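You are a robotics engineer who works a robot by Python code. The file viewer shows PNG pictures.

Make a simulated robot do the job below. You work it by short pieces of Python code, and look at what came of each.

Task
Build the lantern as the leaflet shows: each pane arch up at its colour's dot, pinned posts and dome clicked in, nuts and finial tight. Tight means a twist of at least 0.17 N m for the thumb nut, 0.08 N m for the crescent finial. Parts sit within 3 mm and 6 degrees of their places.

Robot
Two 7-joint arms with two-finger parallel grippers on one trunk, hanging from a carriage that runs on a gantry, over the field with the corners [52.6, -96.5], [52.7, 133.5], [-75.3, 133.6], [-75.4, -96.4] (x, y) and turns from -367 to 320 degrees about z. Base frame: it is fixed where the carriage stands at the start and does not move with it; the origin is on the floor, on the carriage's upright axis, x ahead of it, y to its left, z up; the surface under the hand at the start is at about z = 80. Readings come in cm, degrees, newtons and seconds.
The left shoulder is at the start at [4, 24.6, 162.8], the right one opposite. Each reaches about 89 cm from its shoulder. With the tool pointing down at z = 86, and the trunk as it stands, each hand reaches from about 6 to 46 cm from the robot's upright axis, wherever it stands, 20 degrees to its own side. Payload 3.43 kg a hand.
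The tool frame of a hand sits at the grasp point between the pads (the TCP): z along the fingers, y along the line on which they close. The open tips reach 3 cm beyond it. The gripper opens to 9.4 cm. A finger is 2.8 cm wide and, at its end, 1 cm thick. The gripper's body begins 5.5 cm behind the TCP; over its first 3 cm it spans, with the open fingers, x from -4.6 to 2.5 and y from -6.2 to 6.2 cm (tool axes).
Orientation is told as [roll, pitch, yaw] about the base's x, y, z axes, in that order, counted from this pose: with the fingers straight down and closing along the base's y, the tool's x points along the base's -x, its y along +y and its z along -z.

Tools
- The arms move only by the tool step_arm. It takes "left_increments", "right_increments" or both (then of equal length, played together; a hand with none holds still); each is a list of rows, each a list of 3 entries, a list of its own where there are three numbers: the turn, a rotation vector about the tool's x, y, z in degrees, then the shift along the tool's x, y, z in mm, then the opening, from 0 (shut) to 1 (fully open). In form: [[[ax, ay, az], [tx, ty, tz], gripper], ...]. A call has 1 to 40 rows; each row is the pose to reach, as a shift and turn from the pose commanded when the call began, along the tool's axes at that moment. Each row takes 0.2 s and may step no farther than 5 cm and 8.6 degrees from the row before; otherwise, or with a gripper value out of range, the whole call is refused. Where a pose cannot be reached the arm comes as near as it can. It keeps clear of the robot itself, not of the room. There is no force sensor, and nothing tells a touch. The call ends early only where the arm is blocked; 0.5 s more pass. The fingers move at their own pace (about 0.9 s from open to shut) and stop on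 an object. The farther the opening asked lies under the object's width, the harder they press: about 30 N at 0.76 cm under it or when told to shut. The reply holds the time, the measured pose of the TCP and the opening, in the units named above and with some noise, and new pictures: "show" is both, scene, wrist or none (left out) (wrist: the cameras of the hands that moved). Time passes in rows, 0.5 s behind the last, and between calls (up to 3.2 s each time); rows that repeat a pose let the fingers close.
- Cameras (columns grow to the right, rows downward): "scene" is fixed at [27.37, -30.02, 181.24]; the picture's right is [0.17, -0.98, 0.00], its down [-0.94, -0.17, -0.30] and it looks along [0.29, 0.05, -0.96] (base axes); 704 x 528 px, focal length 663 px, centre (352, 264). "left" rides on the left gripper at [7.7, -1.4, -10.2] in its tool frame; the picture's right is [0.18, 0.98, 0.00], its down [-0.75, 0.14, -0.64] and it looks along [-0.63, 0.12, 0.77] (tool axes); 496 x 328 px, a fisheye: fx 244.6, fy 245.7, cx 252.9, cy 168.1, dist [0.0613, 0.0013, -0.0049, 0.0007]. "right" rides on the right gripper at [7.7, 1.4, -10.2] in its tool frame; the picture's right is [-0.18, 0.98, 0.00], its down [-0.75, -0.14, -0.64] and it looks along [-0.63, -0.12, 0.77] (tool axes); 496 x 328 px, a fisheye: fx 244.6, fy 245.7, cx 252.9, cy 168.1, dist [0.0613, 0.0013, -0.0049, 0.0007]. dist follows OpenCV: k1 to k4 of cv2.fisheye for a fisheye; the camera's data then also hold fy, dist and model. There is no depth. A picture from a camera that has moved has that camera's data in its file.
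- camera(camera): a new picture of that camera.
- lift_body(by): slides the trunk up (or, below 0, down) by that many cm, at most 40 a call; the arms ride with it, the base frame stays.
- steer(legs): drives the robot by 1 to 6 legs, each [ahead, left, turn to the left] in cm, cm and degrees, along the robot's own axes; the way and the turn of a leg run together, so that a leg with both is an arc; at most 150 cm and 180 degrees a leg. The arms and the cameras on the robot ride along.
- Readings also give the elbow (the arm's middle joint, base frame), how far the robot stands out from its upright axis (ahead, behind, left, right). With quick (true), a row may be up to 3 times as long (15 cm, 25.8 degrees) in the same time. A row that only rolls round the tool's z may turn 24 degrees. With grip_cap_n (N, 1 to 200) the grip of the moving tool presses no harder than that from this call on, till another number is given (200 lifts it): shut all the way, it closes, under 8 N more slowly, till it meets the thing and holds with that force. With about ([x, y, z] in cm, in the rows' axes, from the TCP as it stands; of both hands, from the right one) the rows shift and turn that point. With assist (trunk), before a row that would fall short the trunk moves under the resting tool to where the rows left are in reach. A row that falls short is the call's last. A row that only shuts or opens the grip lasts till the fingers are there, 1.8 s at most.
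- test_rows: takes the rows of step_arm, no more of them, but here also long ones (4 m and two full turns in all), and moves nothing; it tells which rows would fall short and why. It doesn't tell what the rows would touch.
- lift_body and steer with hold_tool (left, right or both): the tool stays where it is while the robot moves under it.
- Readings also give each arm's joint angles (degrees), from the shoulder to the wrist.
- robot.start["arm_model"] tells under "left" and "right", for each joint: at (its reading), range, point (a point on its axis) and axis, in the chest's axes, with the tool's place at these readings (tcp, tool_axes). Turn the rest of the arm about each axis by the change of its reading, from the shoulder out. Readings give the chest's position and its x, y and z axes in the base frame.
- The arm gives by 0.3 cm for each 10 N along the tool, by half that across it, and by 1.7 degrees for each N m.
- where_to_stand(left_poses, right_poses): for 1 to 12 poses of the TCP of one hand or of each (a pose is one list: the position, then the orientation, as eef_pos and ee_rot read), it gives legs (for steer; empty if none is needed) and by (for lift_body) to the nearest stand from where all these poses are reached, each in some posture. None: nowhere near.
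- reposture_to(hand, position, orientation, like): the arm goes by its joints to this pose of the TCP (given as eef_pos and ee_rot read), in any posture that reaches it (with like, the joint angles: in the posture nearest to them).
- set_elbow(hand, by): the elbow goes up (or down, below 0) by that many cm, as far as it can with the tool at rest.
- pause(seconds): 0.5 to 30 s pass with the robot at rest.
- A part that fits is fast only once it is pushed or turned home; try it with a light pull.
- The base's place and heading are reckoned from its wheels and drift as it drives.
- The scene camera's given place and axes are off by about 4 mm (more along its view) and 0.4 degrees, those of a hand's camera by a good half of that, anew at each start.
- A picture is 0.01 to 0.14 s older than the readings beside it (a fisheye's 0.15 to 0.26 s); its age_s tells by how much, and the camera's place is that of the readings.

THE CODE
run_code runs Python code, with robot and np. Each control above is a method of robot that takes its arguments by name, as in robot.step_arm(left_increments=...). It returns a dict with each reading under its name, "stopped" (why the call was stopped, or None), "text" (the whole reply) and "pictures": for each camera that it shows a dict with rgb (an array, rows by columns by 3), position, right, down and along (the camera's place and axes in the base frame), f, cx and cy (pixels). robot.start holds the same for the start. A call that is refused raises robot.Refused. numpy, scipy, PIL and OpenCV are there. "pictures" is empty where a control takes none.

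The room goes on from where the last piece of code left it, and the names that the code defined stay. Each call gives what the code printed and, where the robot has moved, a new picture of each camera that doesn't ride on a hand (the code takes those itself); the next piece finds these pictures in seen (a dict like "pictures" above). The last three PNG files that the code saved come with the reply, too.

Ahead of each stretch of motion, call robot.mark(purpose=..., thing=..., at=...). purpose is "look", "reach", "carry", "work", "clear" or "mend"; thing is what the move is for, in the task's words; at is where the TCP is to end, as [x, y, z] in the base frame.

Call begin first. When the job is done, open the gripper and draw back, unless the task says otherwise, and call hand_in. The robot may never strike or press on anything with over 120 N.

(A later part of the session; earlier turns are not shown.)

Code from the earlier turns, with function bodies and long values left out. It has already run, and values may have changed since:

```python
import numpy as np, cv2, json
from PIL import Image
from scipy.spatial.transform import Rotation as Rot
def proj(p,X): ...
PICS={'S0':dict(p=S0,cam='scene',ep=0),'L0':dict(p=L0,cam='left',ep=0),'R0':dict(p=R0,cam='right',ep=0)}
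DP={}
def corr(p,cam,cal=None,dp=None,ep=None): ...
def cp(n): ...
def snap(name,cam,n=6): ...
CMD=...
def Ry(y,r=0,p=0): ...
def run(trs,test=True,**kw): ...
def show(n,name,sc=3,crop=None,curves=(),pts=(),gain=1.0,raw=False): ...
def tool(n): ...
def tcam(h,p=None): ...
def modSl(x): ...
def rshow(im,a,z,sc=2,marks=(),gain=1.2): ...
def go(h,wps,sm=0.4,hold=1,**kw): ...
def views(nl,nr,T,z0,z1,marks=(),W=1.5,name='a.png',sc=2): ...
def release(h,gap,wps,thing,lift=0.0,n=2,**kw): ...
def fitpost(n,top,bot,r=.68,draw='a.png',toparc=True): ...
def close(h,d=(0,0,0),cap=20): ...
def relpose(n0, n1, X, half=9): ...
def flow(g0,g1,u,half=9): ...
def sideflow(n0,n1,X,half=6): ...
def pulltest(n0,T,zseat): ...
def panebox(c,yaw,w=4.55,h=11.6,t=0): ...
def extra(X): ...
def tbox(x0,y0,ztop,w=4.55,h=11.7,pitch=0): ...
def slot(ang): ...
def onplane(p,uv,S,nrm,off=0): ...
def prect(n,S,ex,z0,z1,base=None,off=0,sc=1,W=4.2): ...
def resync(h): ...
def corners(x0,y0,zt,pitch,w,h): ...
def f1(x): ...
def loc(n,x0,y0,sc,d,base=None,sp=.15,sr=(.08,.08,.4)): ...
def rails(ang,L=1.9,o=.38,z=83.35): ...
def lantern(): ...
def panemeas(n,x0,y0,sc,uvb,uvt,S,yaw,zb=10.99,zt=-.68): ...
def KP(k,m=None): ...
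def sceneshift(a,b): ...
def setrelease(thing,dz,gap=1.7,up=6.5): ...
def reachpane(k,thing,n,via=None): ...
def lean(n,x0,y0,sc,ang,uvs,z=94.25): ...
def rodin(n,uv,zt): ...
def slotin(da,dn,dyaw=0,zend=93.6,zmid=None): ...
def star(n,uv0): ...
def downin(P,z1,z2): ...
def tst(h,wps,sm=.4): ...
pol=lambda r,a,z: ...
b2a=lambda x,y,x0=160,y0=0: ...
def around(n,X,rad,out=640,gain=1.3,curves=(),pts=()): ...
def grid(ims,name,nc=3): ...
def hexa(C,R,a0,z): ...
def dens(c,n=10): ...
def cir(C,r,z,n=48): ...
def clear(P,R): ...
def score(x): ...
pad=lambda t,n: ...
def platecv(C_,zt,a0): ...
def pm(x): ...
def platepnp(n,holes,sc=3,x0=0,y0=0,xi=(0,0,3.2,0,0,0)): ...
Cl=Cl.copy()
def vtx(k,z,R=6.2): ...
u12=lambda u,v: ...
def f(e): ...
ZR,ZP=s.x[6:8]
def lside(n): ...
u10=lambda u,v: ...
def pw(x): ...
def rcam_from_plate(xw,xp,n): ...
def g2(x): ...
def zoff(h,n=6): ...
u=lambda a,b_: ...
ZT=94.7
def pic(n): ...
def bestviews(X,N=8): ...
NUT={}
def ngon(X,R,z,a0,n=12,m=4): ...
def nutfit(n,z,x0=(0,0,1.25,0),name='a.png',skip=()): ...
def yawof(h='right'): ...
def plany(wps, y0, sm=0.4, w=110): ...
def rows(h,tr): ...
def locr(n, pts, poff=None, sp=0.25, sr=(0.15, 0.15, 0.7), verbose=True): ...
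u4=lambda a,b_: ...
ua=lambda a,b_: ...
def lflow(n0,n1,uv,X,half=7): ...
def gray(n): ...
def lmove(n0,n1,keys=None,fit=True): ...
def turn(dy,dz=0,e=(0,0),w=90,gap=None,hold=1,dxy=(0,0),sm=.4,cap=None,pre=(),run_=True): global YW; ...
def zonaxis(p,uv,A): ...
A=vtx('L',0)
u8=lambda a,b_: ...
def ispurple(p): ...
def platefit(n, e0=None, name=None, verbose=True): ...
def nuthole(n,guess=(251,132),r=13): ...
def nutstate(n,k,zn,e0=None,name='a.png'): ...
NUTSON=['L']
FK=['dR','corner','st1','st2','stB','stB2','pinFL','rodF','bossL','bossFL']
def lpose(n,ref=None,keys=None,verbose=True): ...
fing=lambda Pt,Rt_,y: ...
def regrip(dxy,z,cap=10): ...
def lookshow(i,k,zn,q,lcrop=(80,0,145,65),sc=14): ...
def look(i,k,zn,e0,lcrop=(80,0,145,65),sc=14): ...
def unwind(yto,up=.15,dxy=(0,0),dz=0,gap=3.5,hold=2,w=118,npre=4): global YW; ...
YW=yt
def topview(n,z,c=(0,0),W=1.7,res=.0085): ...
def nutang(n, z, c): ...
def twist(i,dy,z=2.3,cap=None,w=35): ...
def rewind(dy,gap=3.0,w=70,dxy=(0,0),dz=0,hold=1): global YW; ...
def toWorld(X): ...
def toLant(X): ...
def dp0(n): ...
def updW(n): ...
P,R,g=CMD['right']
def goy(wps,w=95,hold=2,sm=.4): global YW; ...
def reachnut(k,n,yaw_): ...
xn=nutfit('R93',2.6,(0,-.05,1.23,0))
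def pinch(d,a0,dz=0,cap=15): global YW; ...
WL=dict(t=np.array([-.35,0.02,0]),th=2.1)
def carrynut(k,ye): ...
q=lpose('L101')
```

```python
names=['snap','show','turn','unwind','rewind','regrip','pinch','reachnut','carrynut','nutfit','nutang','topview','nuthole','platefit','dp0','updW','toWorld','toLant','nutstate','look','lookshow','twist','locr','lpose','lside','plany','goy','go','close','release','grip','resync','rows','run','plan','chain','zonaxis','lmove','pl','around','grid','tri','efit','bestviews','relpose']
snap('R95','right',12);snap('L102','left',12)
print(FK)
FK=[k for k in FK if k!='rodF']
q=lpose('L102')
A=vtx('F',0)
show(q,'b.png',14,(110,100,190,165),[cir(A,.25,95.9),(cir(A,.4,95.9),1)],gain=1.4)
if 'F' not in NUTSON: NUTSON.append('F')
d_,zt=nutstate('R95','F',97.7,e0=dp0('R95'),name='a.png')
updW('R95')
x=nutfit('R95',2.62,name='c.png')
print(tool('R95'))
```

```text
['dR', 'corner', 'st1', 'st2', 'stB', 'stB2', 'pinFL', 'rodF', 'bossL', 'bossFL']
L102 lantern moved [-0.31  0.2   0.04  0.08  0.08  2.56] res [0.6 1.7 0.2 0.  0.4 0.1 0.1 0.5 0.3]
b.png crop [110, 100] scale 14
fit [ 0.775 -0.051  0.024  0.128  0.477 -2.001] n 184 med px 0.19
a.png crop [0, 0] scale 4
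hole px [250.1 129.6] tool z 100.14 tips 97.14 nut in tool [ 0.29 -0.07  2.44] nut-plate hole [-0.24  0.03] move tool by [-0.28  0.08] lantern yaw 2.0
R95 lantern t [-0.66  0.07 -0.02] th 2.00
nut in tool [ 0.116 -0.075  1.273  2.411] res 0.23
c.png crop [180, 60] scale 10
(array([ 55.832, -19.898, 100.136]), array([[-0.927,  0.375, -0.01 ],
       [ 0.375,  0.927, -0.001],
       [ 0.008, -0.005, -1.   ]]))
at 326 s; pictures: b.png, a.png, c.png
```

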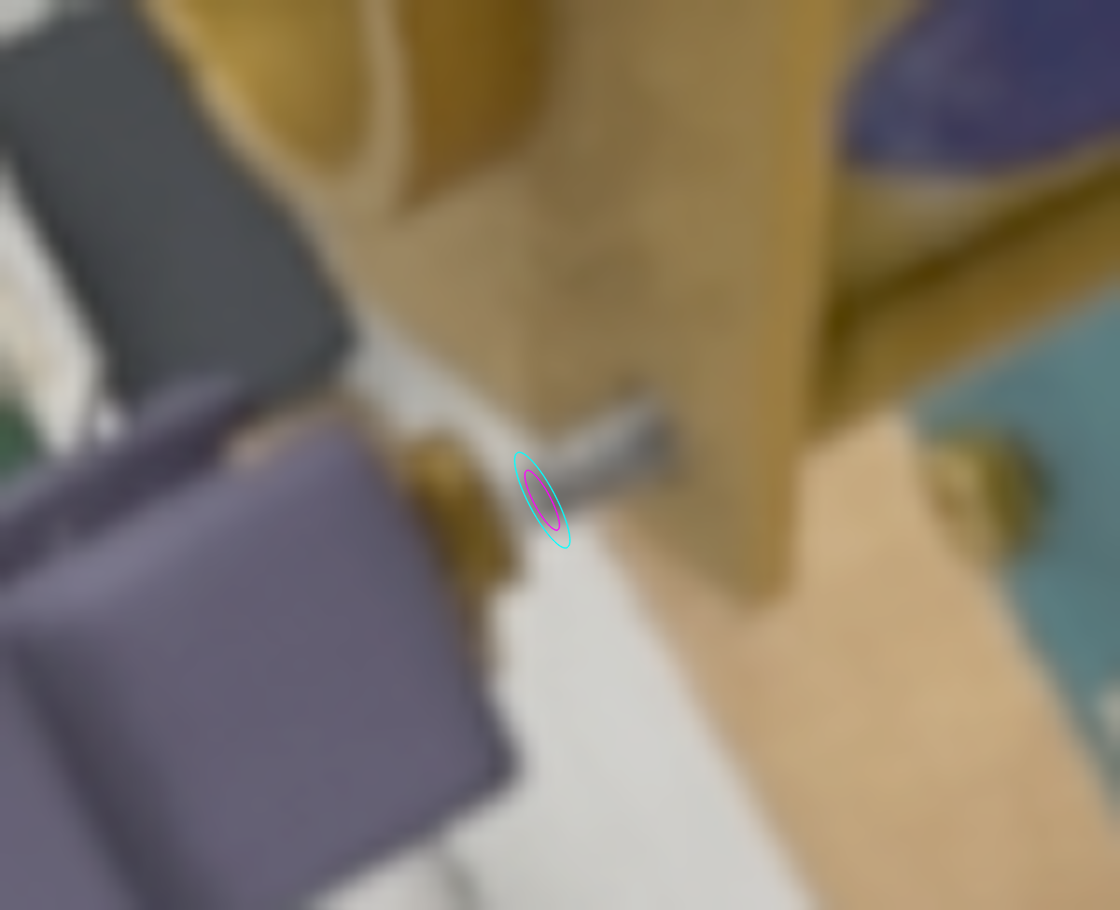

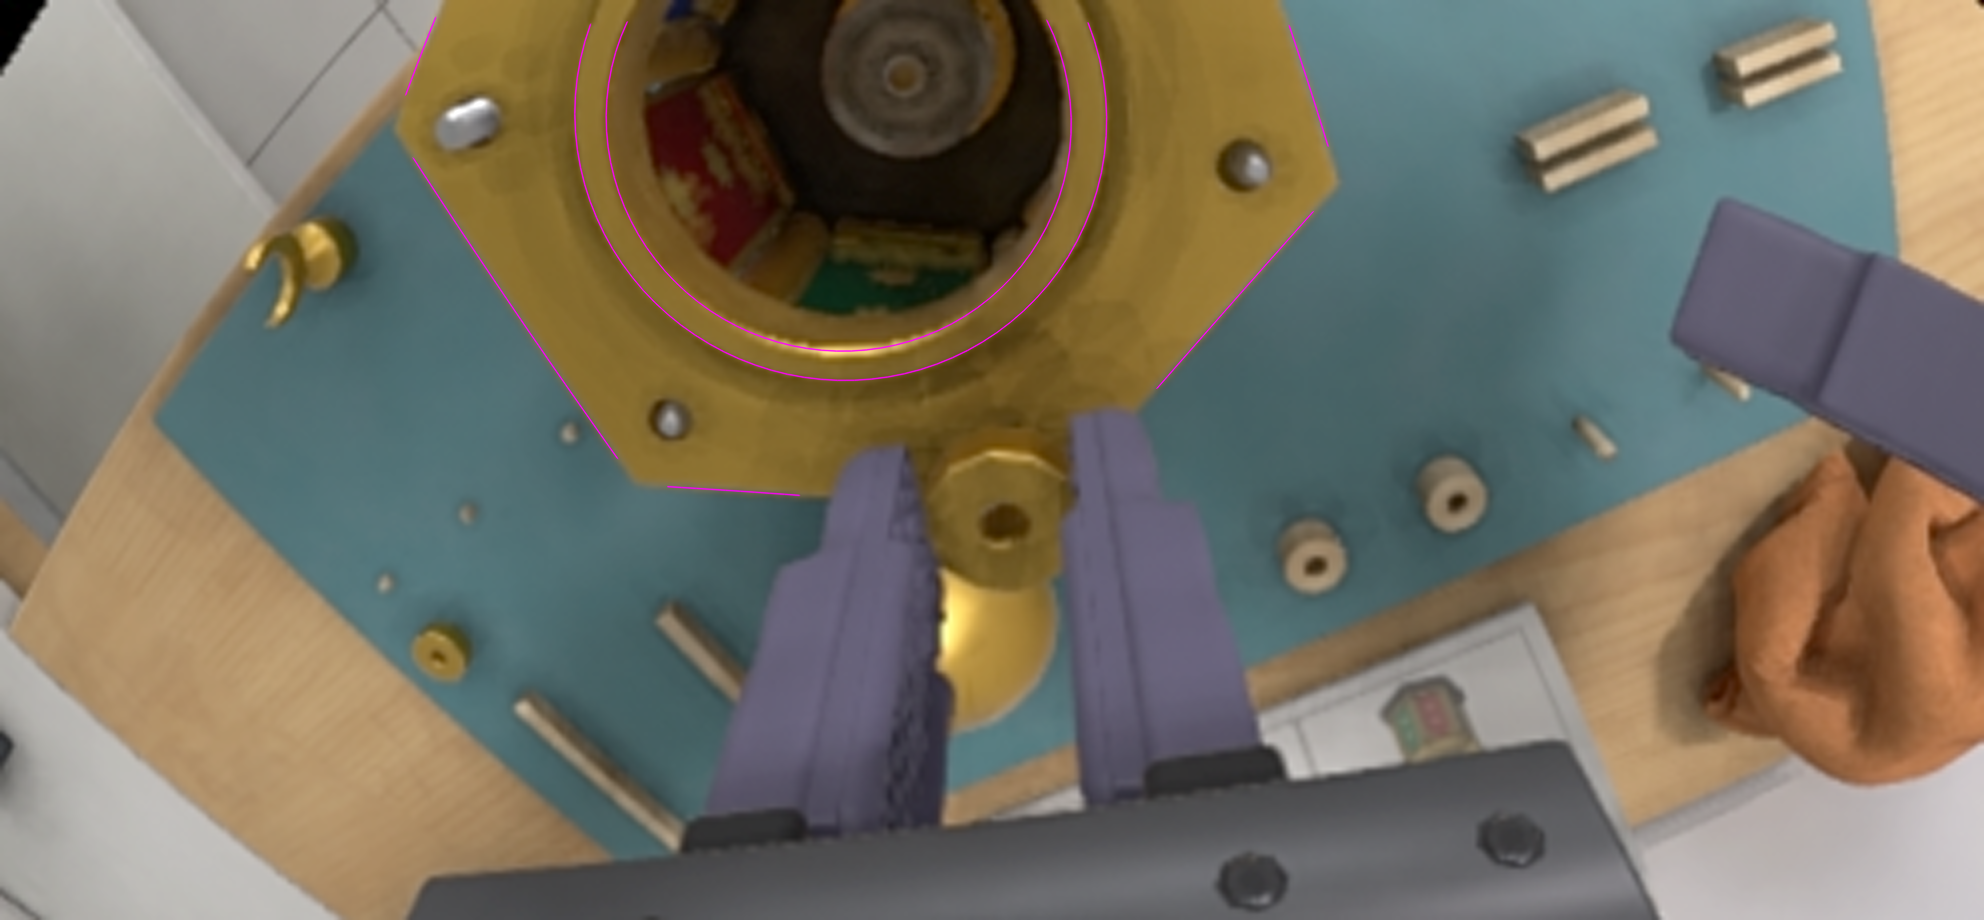

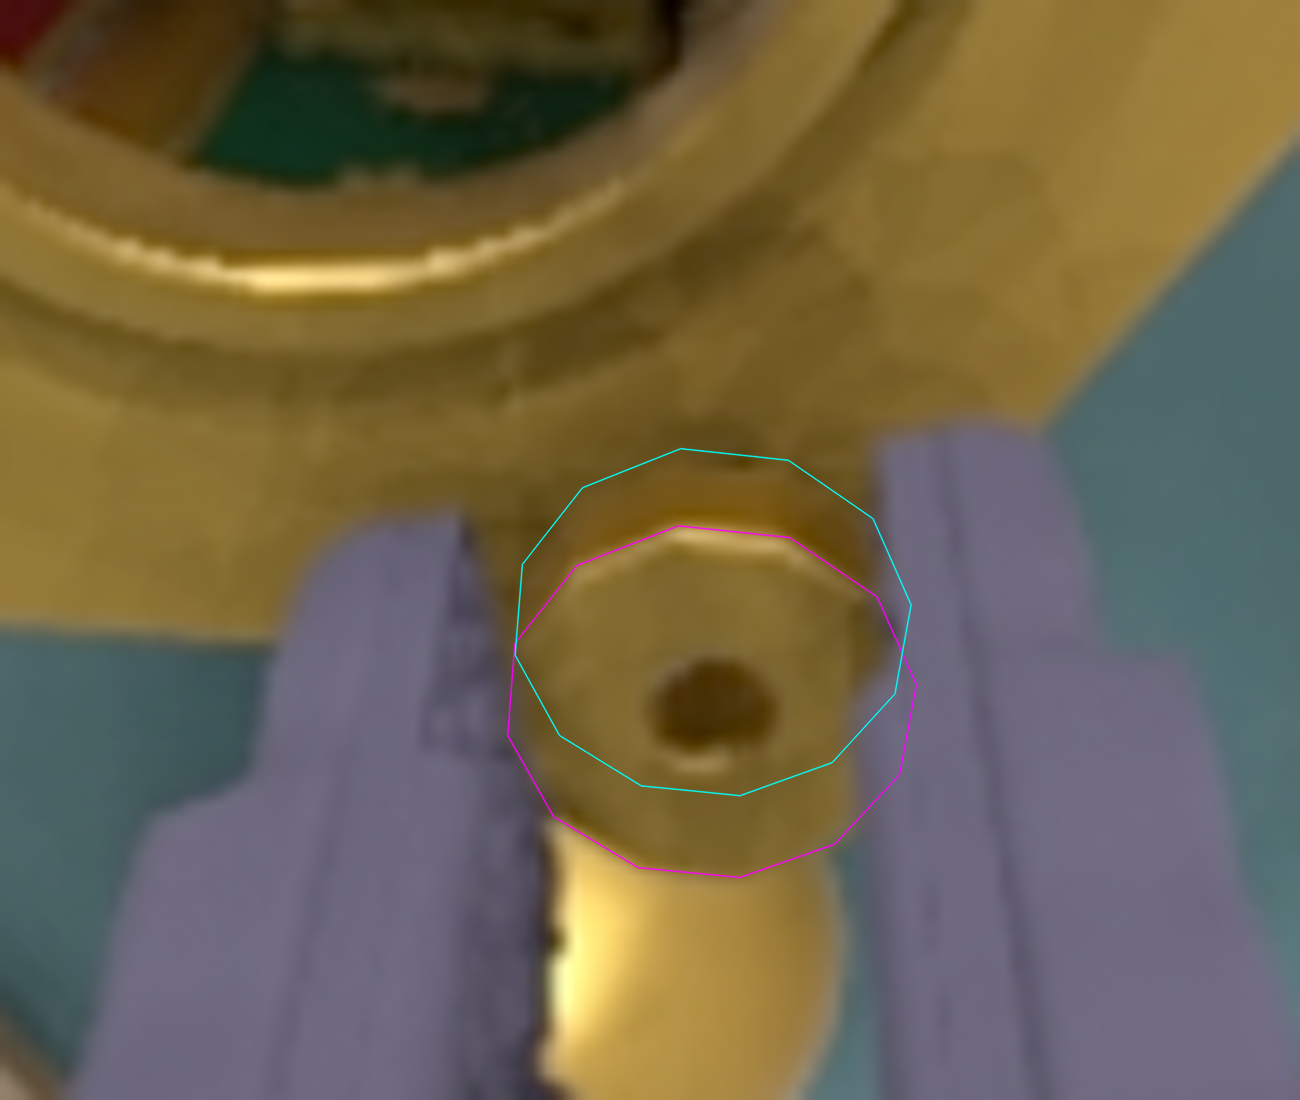

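```python
ims=[]
for k,z in(('R',ZR),('FR',ZP),('FL',ZP)):
    u=proj(cp('R95'),vtx(k,z))[0];c=(int(u[0])-14,int(u[1])-14,int(u[0])+15,int(u[1])+15)
    ims.append(show('R95',None,20,c,[cir(vtx(k,0),.2,z),(cir(vtx(k,0),.4,ZT),1)],gain=1.3));print(k,c,u)
Image.fromarray(np.hstack(ims)).save('a.png')
print(vtx('F',0))
```

```text
R (95, 19, 124, 48) [109.431  33.535]
FR (151, 93, 180, 122) [165.239 107.149]
FL (297, 28, 326, 57) [311.696  42.063]
[ 55.752 -19.884   0.   ]
at 326 s; pictures: a.png
```

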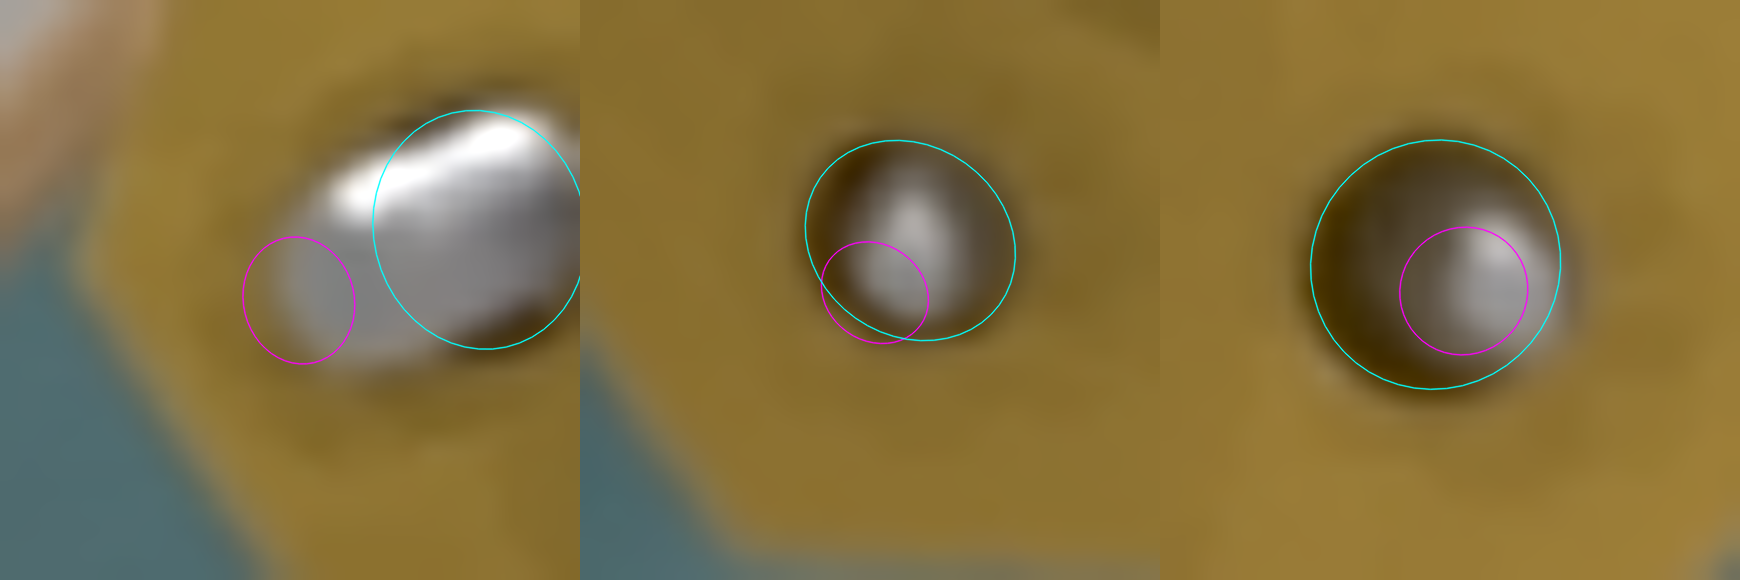

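```python
P=CMD['right'][0]
robot.mark(purpose='carry',thing='thumb nut',at=[P[0]+.17,P[1]+.13,99.4])
goy([(P+[.17,.13,0],None,None,1.)],hold=2,sm=.2)
snap('R96','right',12);snap('L103','left',12)
q=lpose('L103');A=vtx('F',0)
d_,zt=nutstate('R96','F',97.55,e0=DP['R95'],name=None)
x=nutfit('R96',2.62,name=None);Pt,Rt_=tool('R96');Xn=Pt+Rt_@[x[0],x[1],2.62];print('nut',Xn,'- hole',Xn-A)
show(q,'b.png',20,(125,110,175,155),[cir(A,.25,95.9),(cir(A,.7,96.1),1)],gain=1.4)
```

```text
rows 5 t 327.2 stopped None
right cmd [ 55.351 -19.509 100.5  ] [  0.   0. -20.] | meas-cmd [ 0.269 -0.021 -0.19 ] [-0.06   0.128  0.   ] gap 2.35 q [77.7, 0.7, -126.9, 89.3, -53.0, -11.7, -160.9] chestz 153.33
L103 lantern moved [-0.32  0.22  0.05  0.07  0.02  2.44] res [0.6 1.6 0.1 0.  0.5 0.2 0.1 0.6 0.5]
fit [ 0.739 -0.007 -0.095  0.065  0.473 -1.975] n 180 med px 0.20
hole px [250.4 129.6] tool z 100.20 tips 97.20 nut in tool [ 0.16 -0.08  2.65] nut-plate hole [0.12 0.17] move tool by [-0.16  0.03] lantern yaw 2.0
nut in tool [ 0.112 -0.071  1.279  2.266] res 0.24
nut [ 55.916 -19.726  97.583] - hole [ 0.165  0.159 97.583]
b.png crop [125, 110] scale 20
at 327 s; pictures: scene, b.png
```

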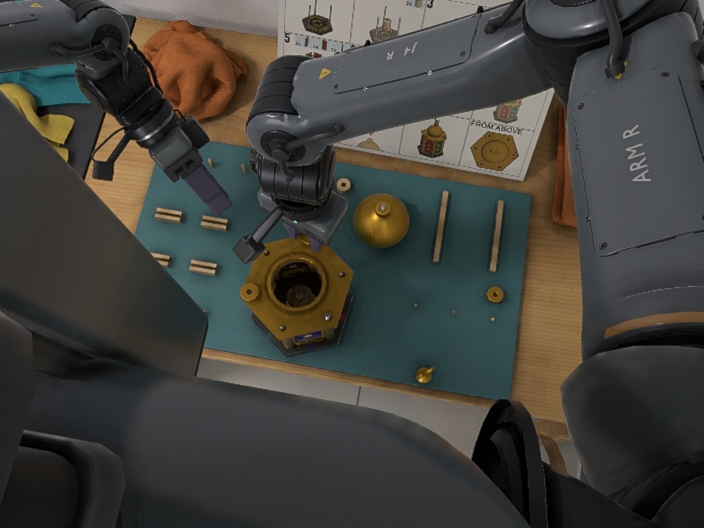

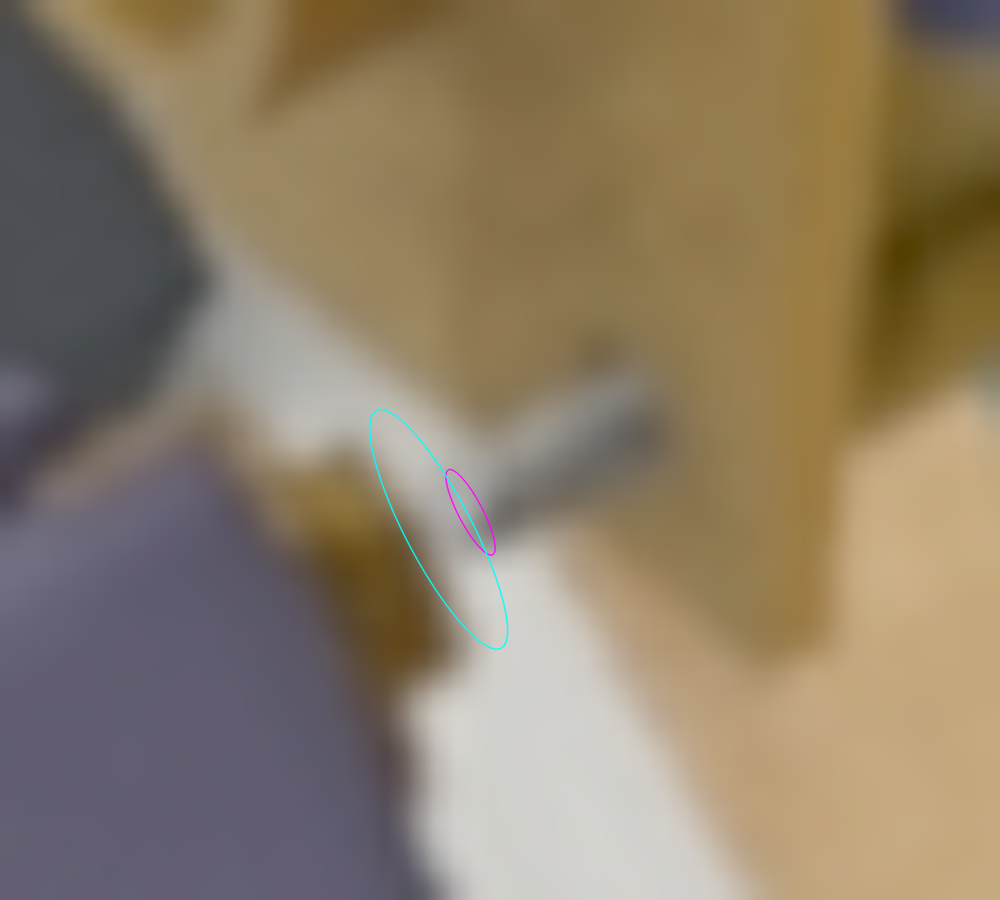

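```python
P=CMD['right'][0]
goy([((P[0]-.04,P[1]-.02,99.42),None,None,1.3)],hold=2,sm=.2)
snap('R97','right',12);snap('L104','left',12)
q=lpose('L104');A=vtx('F',0)
d_,zt=nutstate('R97','F',96.62,e0=DP['R96'],name=None)
x=nutfit('R97',2.62,name=None);Pt,Rt_=tool('R97');Xn=Pt+Rt_@[x[0],x[1],2.62];print('nut',Xn,'- hole',Xn-A)
lookshow(104,'F',96.72,q,(120,100,185,165))
```

```text
rows 8 t 328.9 stopped None
right cmd [ 55.311 -19.529  99.42 ] [  0.   0. -20.] | meas-cmd [ 0.239 -0.121 -0.19 ] [ 0.248 -0.197 -0.1  ] gap 2.3 q [76.5, 0.5, -127.8, 88.0, -51.6, -12.4, -161.9] chestz 153.33
L104 lantern moved [-0.3   0.24  0.03  0.06 -0.01  2.56] res [0.5 1.4 0.1 0.  0.5 0.2 0.1 0.4 0.4]
fit [ 0.78  -0.021 -0.066  0.209  0.519 -2.211] n 183 med px 0.23
hole px [250.4 129.1] tool z 99.07 tips 96.07 nut in tool [ 0.32 -0.05  2.45] nut-plate hole [-0.04  0.18] move tool by [-0.3   0.11] lantern yaw 2.2
nut in tool [ 0.153 -0.1    1.259 -0.556] res 0.32
nut [ 55.84  -19.81   96.446] - hole [ 0.088  0.074 96.446]
at 329 s; pictures: scene, a.png
```

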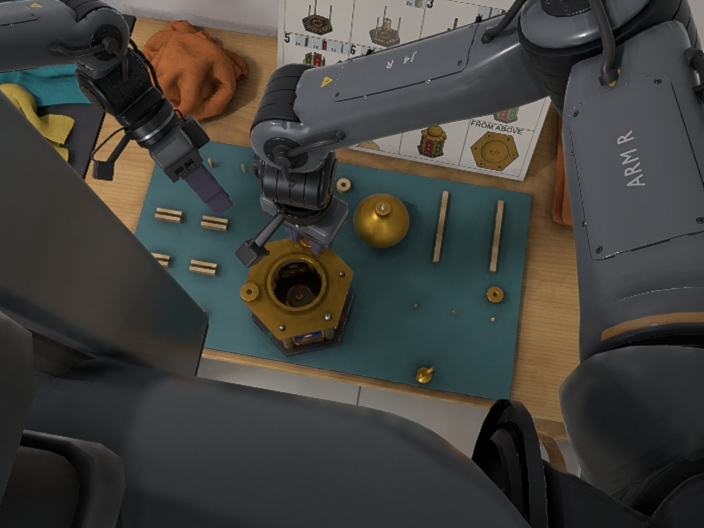

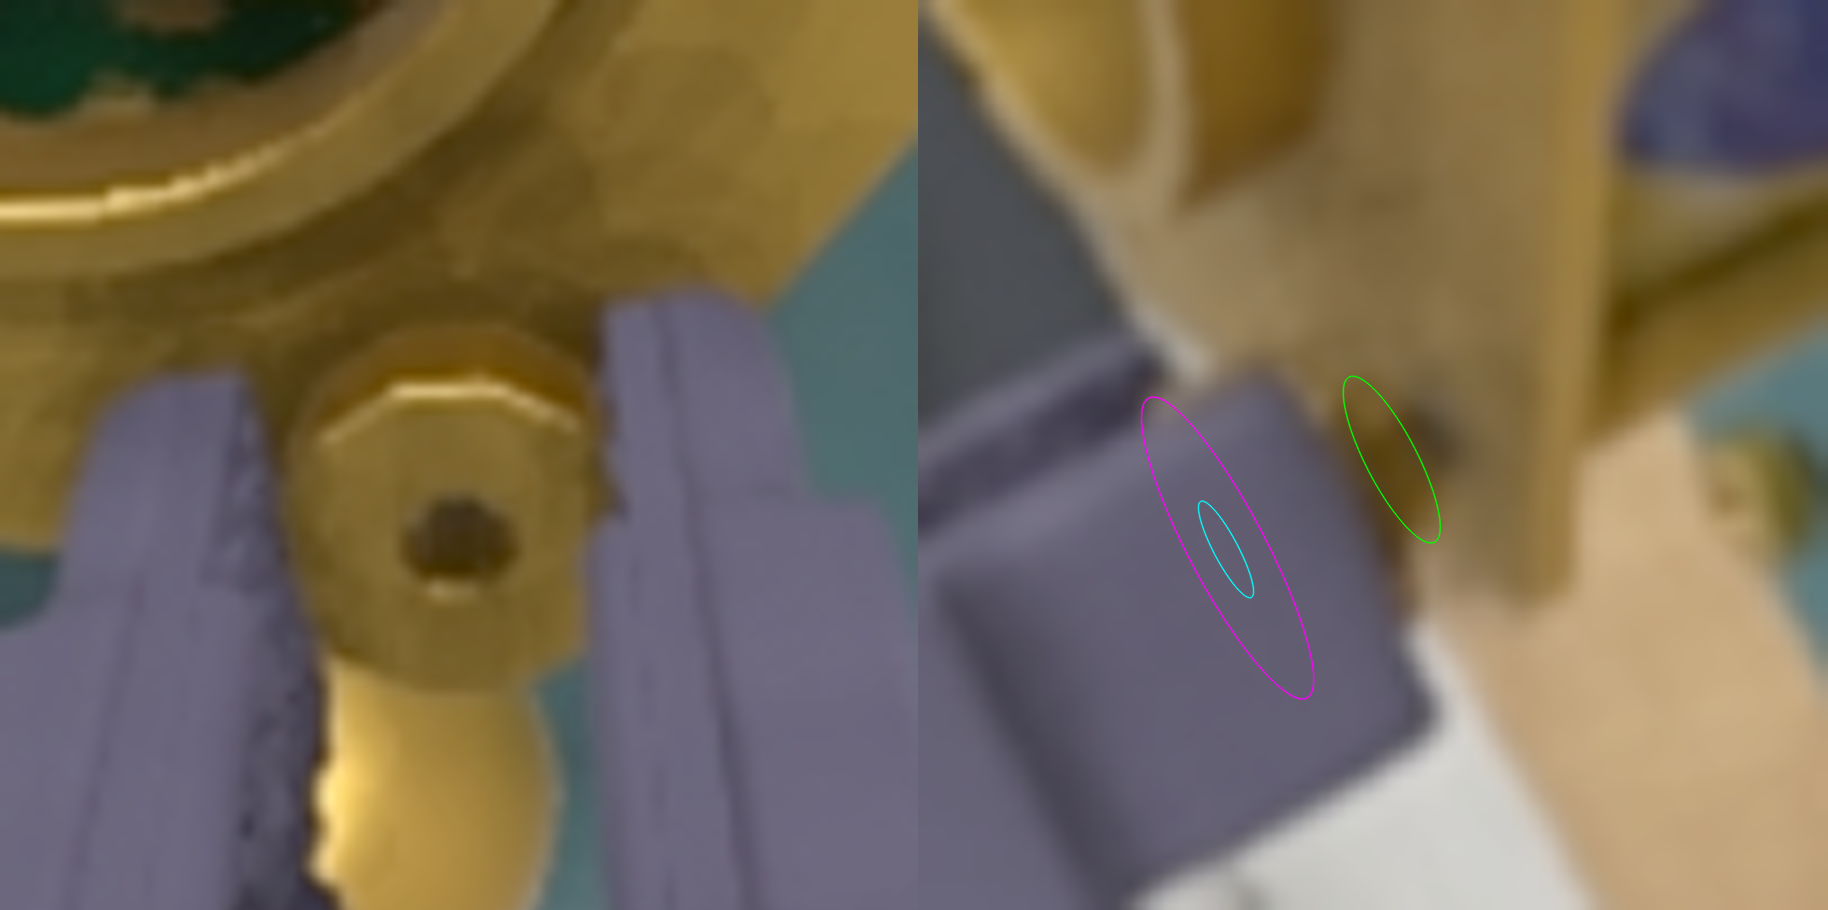

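```python
P=CMD['right'][0]
robot.mark(purpose='work',thing='thumb nut',at=[P[0],P[1],99.3])
P,R,g=CMD['right']
turn(-310,dz=-.03,e=(.13,-.03),w=90,hold=2,cap=10,pre=[(P+[0,0,-.0],R,g)],dxy=(0,.04))
d_,zt_,q=look(105,'F',96.6,dp0('R97')*0+DP['R97'] if False else None,lcrop=(120,100,185,165)) if False else (None,None,None)
snap('L105','left',12);snap('R98','right',12);q=lpose('L105')
d_,zt=nutstate('R98','F',96.5,e0=dp0('R98'),name='b.png')
x=nutfit('R98',2.55,name=None)
lookshow(105,'F',96.6,q,(120,100,185,165))
```

```text
rows 23 t 333.6 stopped None
right cmd [ 55.276 -19.382  99.39 ] [ 0.  0. 30.] | meas-cmd [ 0.314 -0.328 -0.22 ] [-0.459  0.198 -0.299] gap 2.26 q [51.6, 10.3, -91.4, 81.9, -75.1, -35.9, 127.8] chestz 153.55
L105 lantern moved [-0.32  0.18  0.04  0.1   0.07  1.9 ] res [0.7 1.2 0.1 0.1 0.5 0.2 0.1 1.1 0.4]
fit [ 0.38   0.148 -0.17   0.294  0.152 -1.012] n 171 med px 0.27
b.png crop [0, 0] scale 4
hole px [250.4 128.9] tool z 99.03 tips 96.03 nut in tool [ 0.28 -0.05  2.53] nut-plate hole [-0.02  0.07] move tool by [-0.24 -0.14] lantern yaw 1.0
nut in tool [ 0.219 -0.036  1.261 -7.886] res 0.28
at 334 s; pictures: scene, b.png, a.png
```

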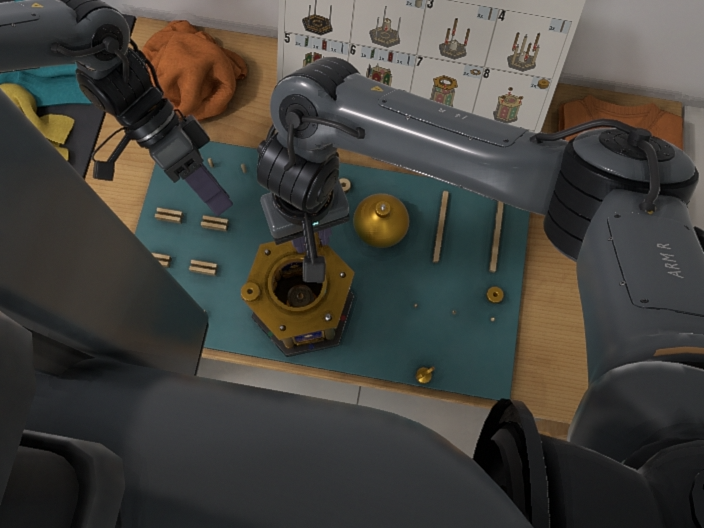

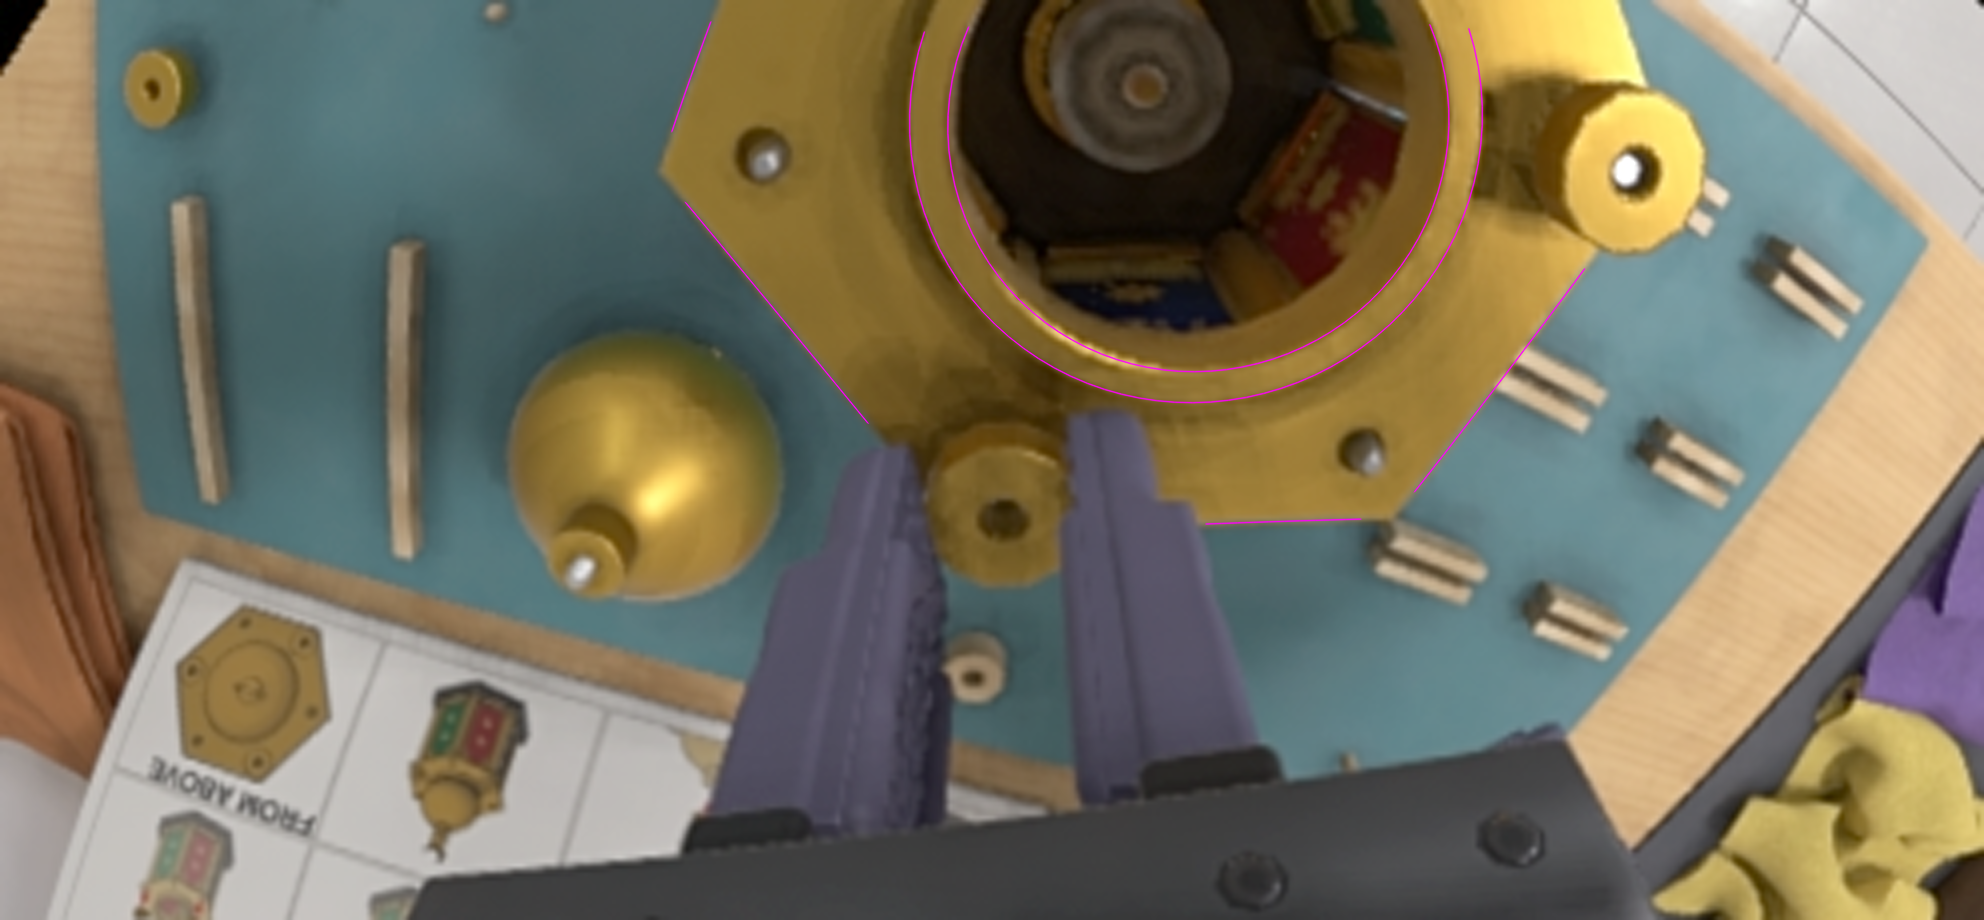

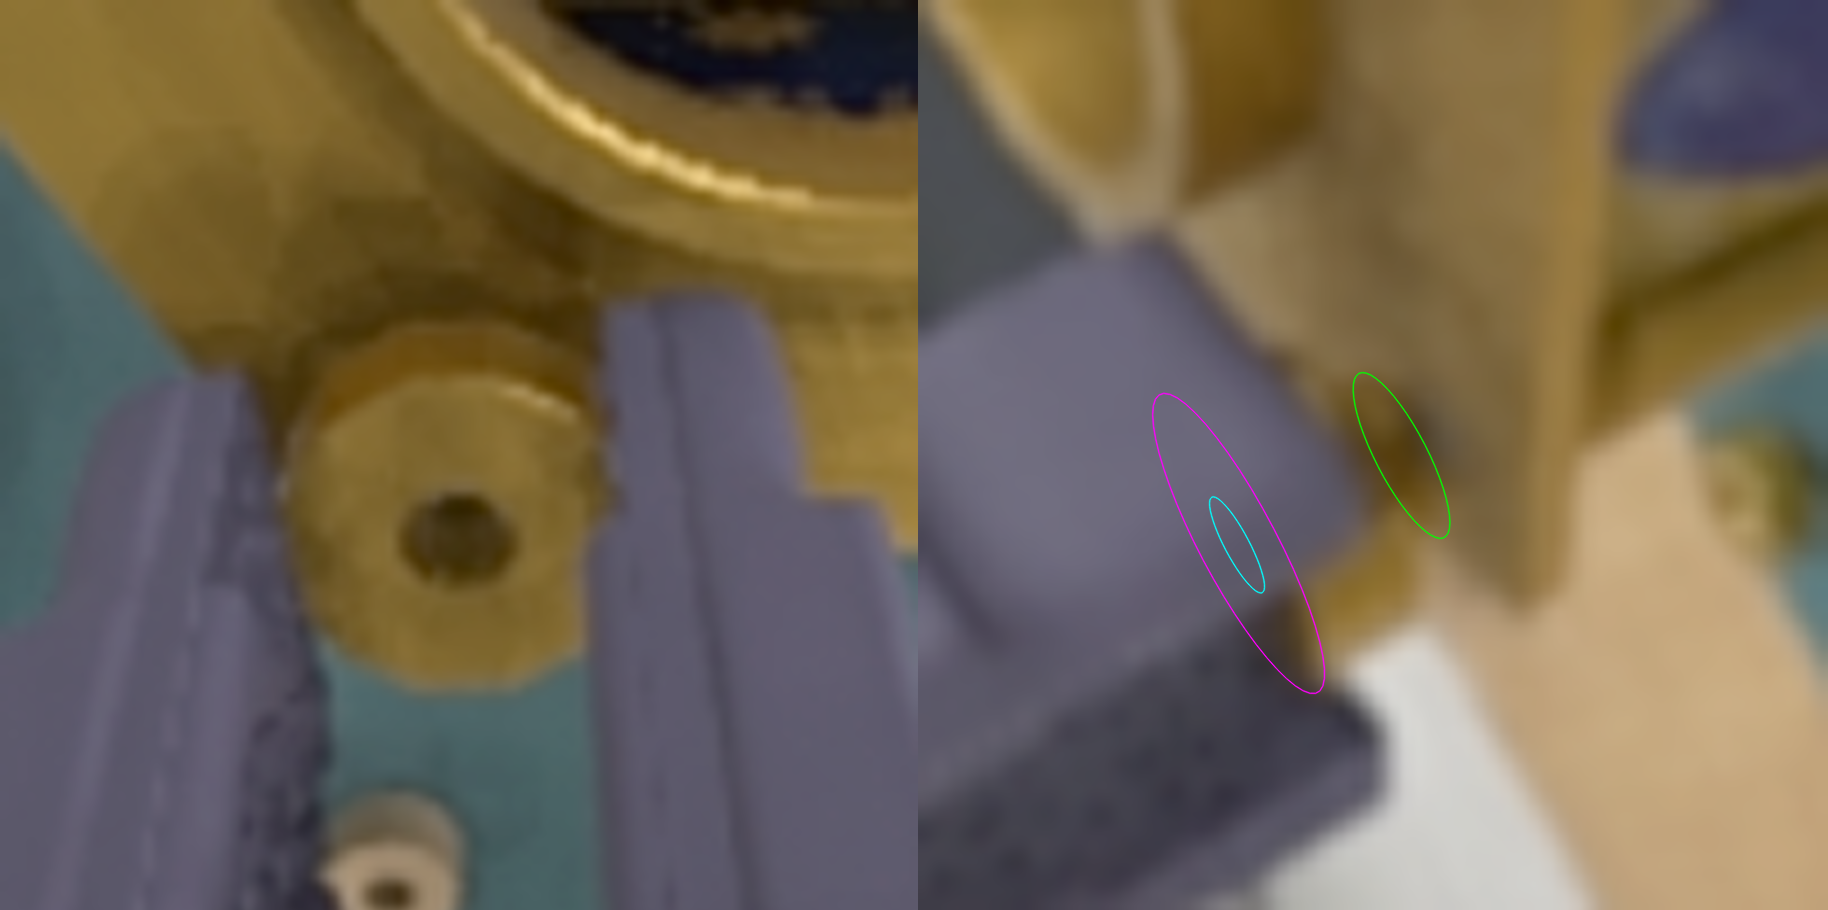

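```python
unwind(335,up=.1,dxy=(.0,-.08))
snap('L106','left',12);snap('R99','right',12);q=lpose('L106')
d_,zt=nutstate('R99','F',96.5,e0=dp0('R99'),name=None)
x=nutfit('R99',zt-96.5,name=None)
lookshow(106,'F',96.6,q,(120,100,185,165))
```

```text
rows 21 t 338.4 stopped None
right cmd [ 55.276 -19.462  99.49 ] [  0.   0. -25.] | meas-cmd [ 0.304  0.042 -0.34 ] [ 0.097 -0.266 -0.1  ] gap 3.51 q [79.3, -2.4, -132.6, 88.3, -47.6, -9.8, -153.6] chestz 153.56
L106 lantern moved [-0.3   0.11  0.04  0.03  0.    1.84] res [0.4 1.1 0.1 0.1 0.5 0.2 0.  2.  0.6]
fit [ 0.722  0.089  0.014  0.124  0.299 -1.595] n 190 med px 0.25
hole px [246.9 130.1] tool z 99.08 tips 96.08 nut in tool [ 0.21 -0.29  2.58] nut-plate hole [-0.03  0.18] move tool by [-0.3  -0.13] lantern yaw 1.6
nut in tool [ 0.129 -0.3    1.269 -4.997] res 0.18
at 338 s; pictures: scene, a.png
```

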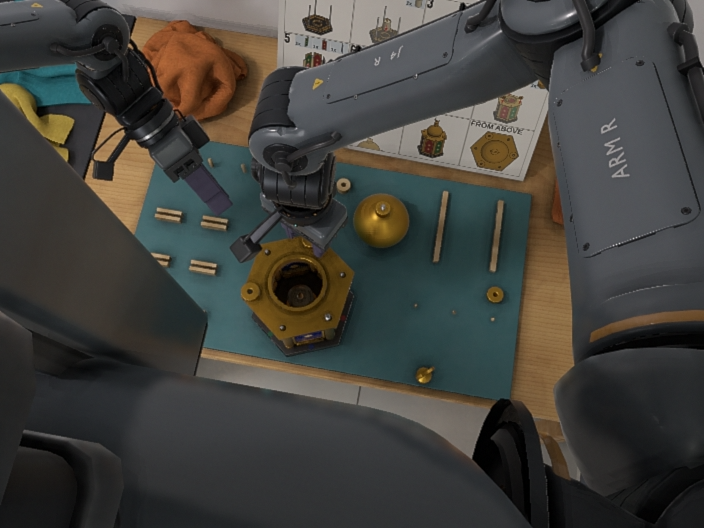

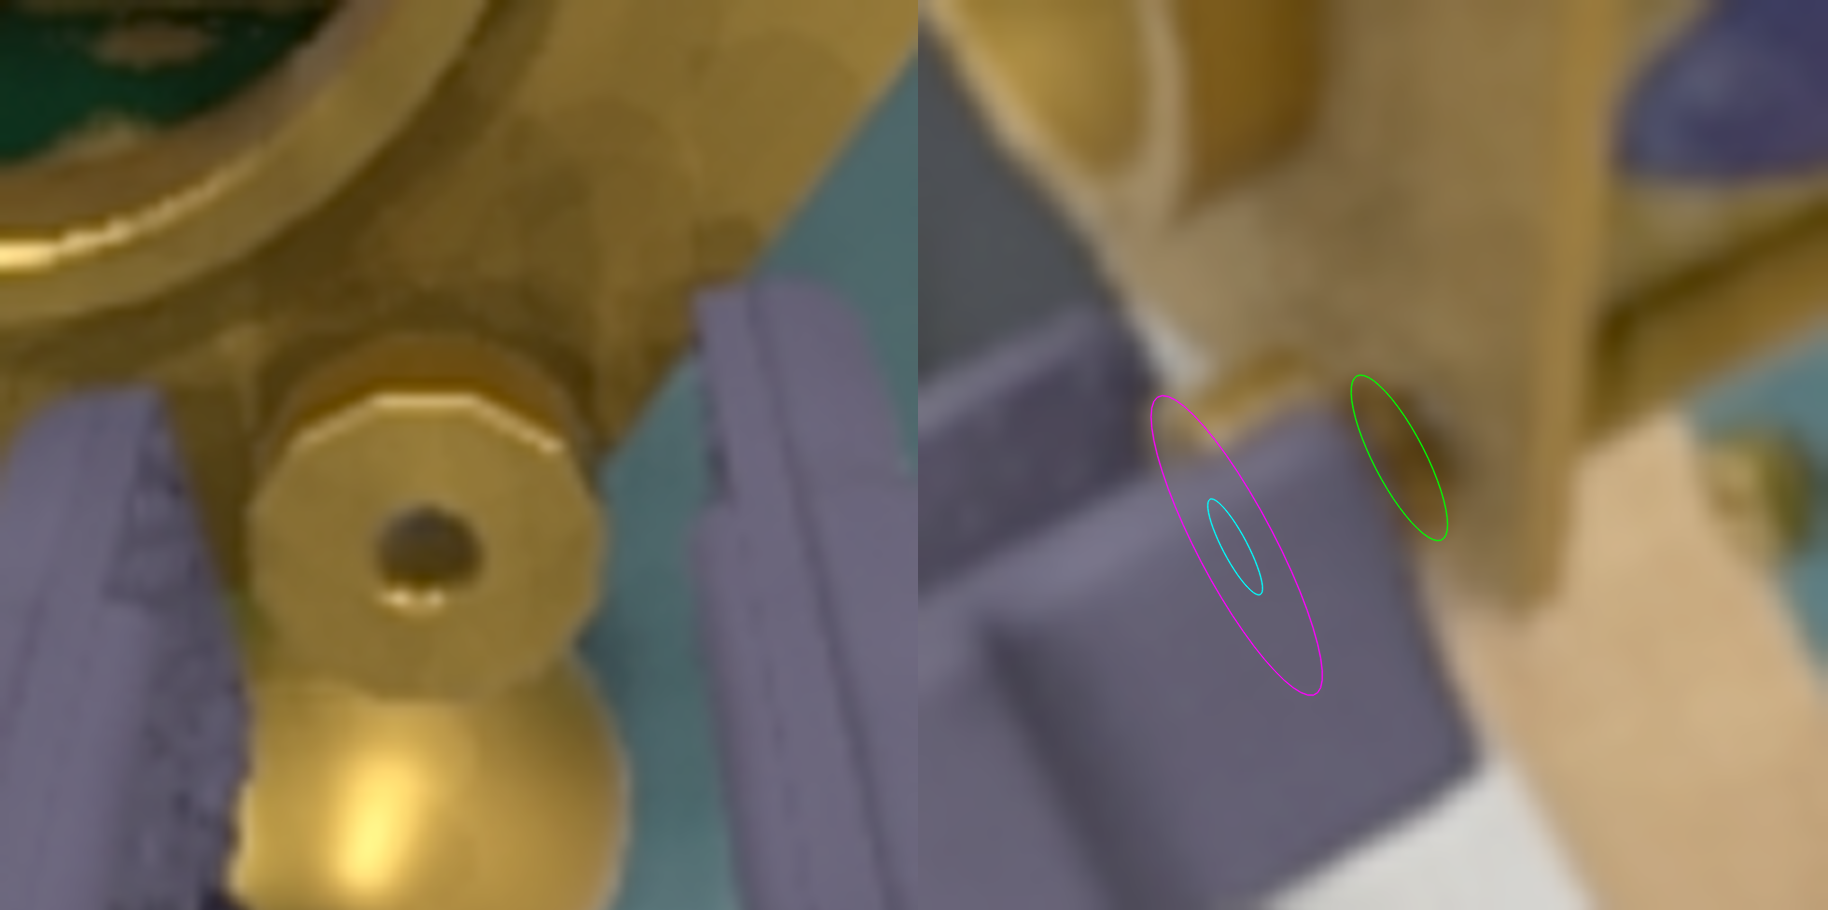

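```python
regrip((-.26,-.15),99.42,cap=10)
turn(-320,dz=-.08,w=90,hold=1,dxy=(0.02,.08))
snap('L107','left',12);snap('R100','right',12);q=lpose('L107')
d_,zt=nutstate('R100','F',96.4,e0=dp0('R100'),name=None)
x=nutfit('R100',zt-96.4,name=None)
lookshow(107,'F',96.5,q,(120,100,185,165))
```

```text
rows 2 t 340.1 stopped None
right cmd [ 55.016 -19.612  99.42 ] [  0.   0. -25.] | meas-cmd [ 0.364  0.062 -0.17 ] [-0.091  0.042 -0.1  ] gap 2.39 q [79.3, -2.3, -132.6, 88.5, -47.7, -9.6, -153.5] chestz 153.56
rows 21 t 344.5 stopped None
right cmd [ 55.036 -19.532  99.34 ] [ 0.  0. 15.] | meas-cmd [ 0.424 -0.218 -0.19 ] [-0.407 -0.417 -0.501] gap 2.28 q [50.3, 10.7, -90.0, 82.3, -75.6, -37.8, 142.5] chestz 153.58
L107 lantern moved [-0.36  0.16  0.03  0.04  0.    1.85] res [0.5 0.9 0.1 0.  0.5 0.2 0.1 0.8 0.7]
fit [ 0.496 -0.104 -0.194  0.474  0.519  0.379] n 173 med px 0.24
hole px [250.9 128.6] tool z 99.01 tips 96.01 nut in tool [ 0.25 -0.03  2.61] nut-plate hole [-0.06  0.1 ] move tool by [-0.24 -0.05] lantern yaw -0.4
nut in tool [ 0.171 -0.054  1.243  7.925] res 0.29
at 345 s; pictures: scene, a.png
```

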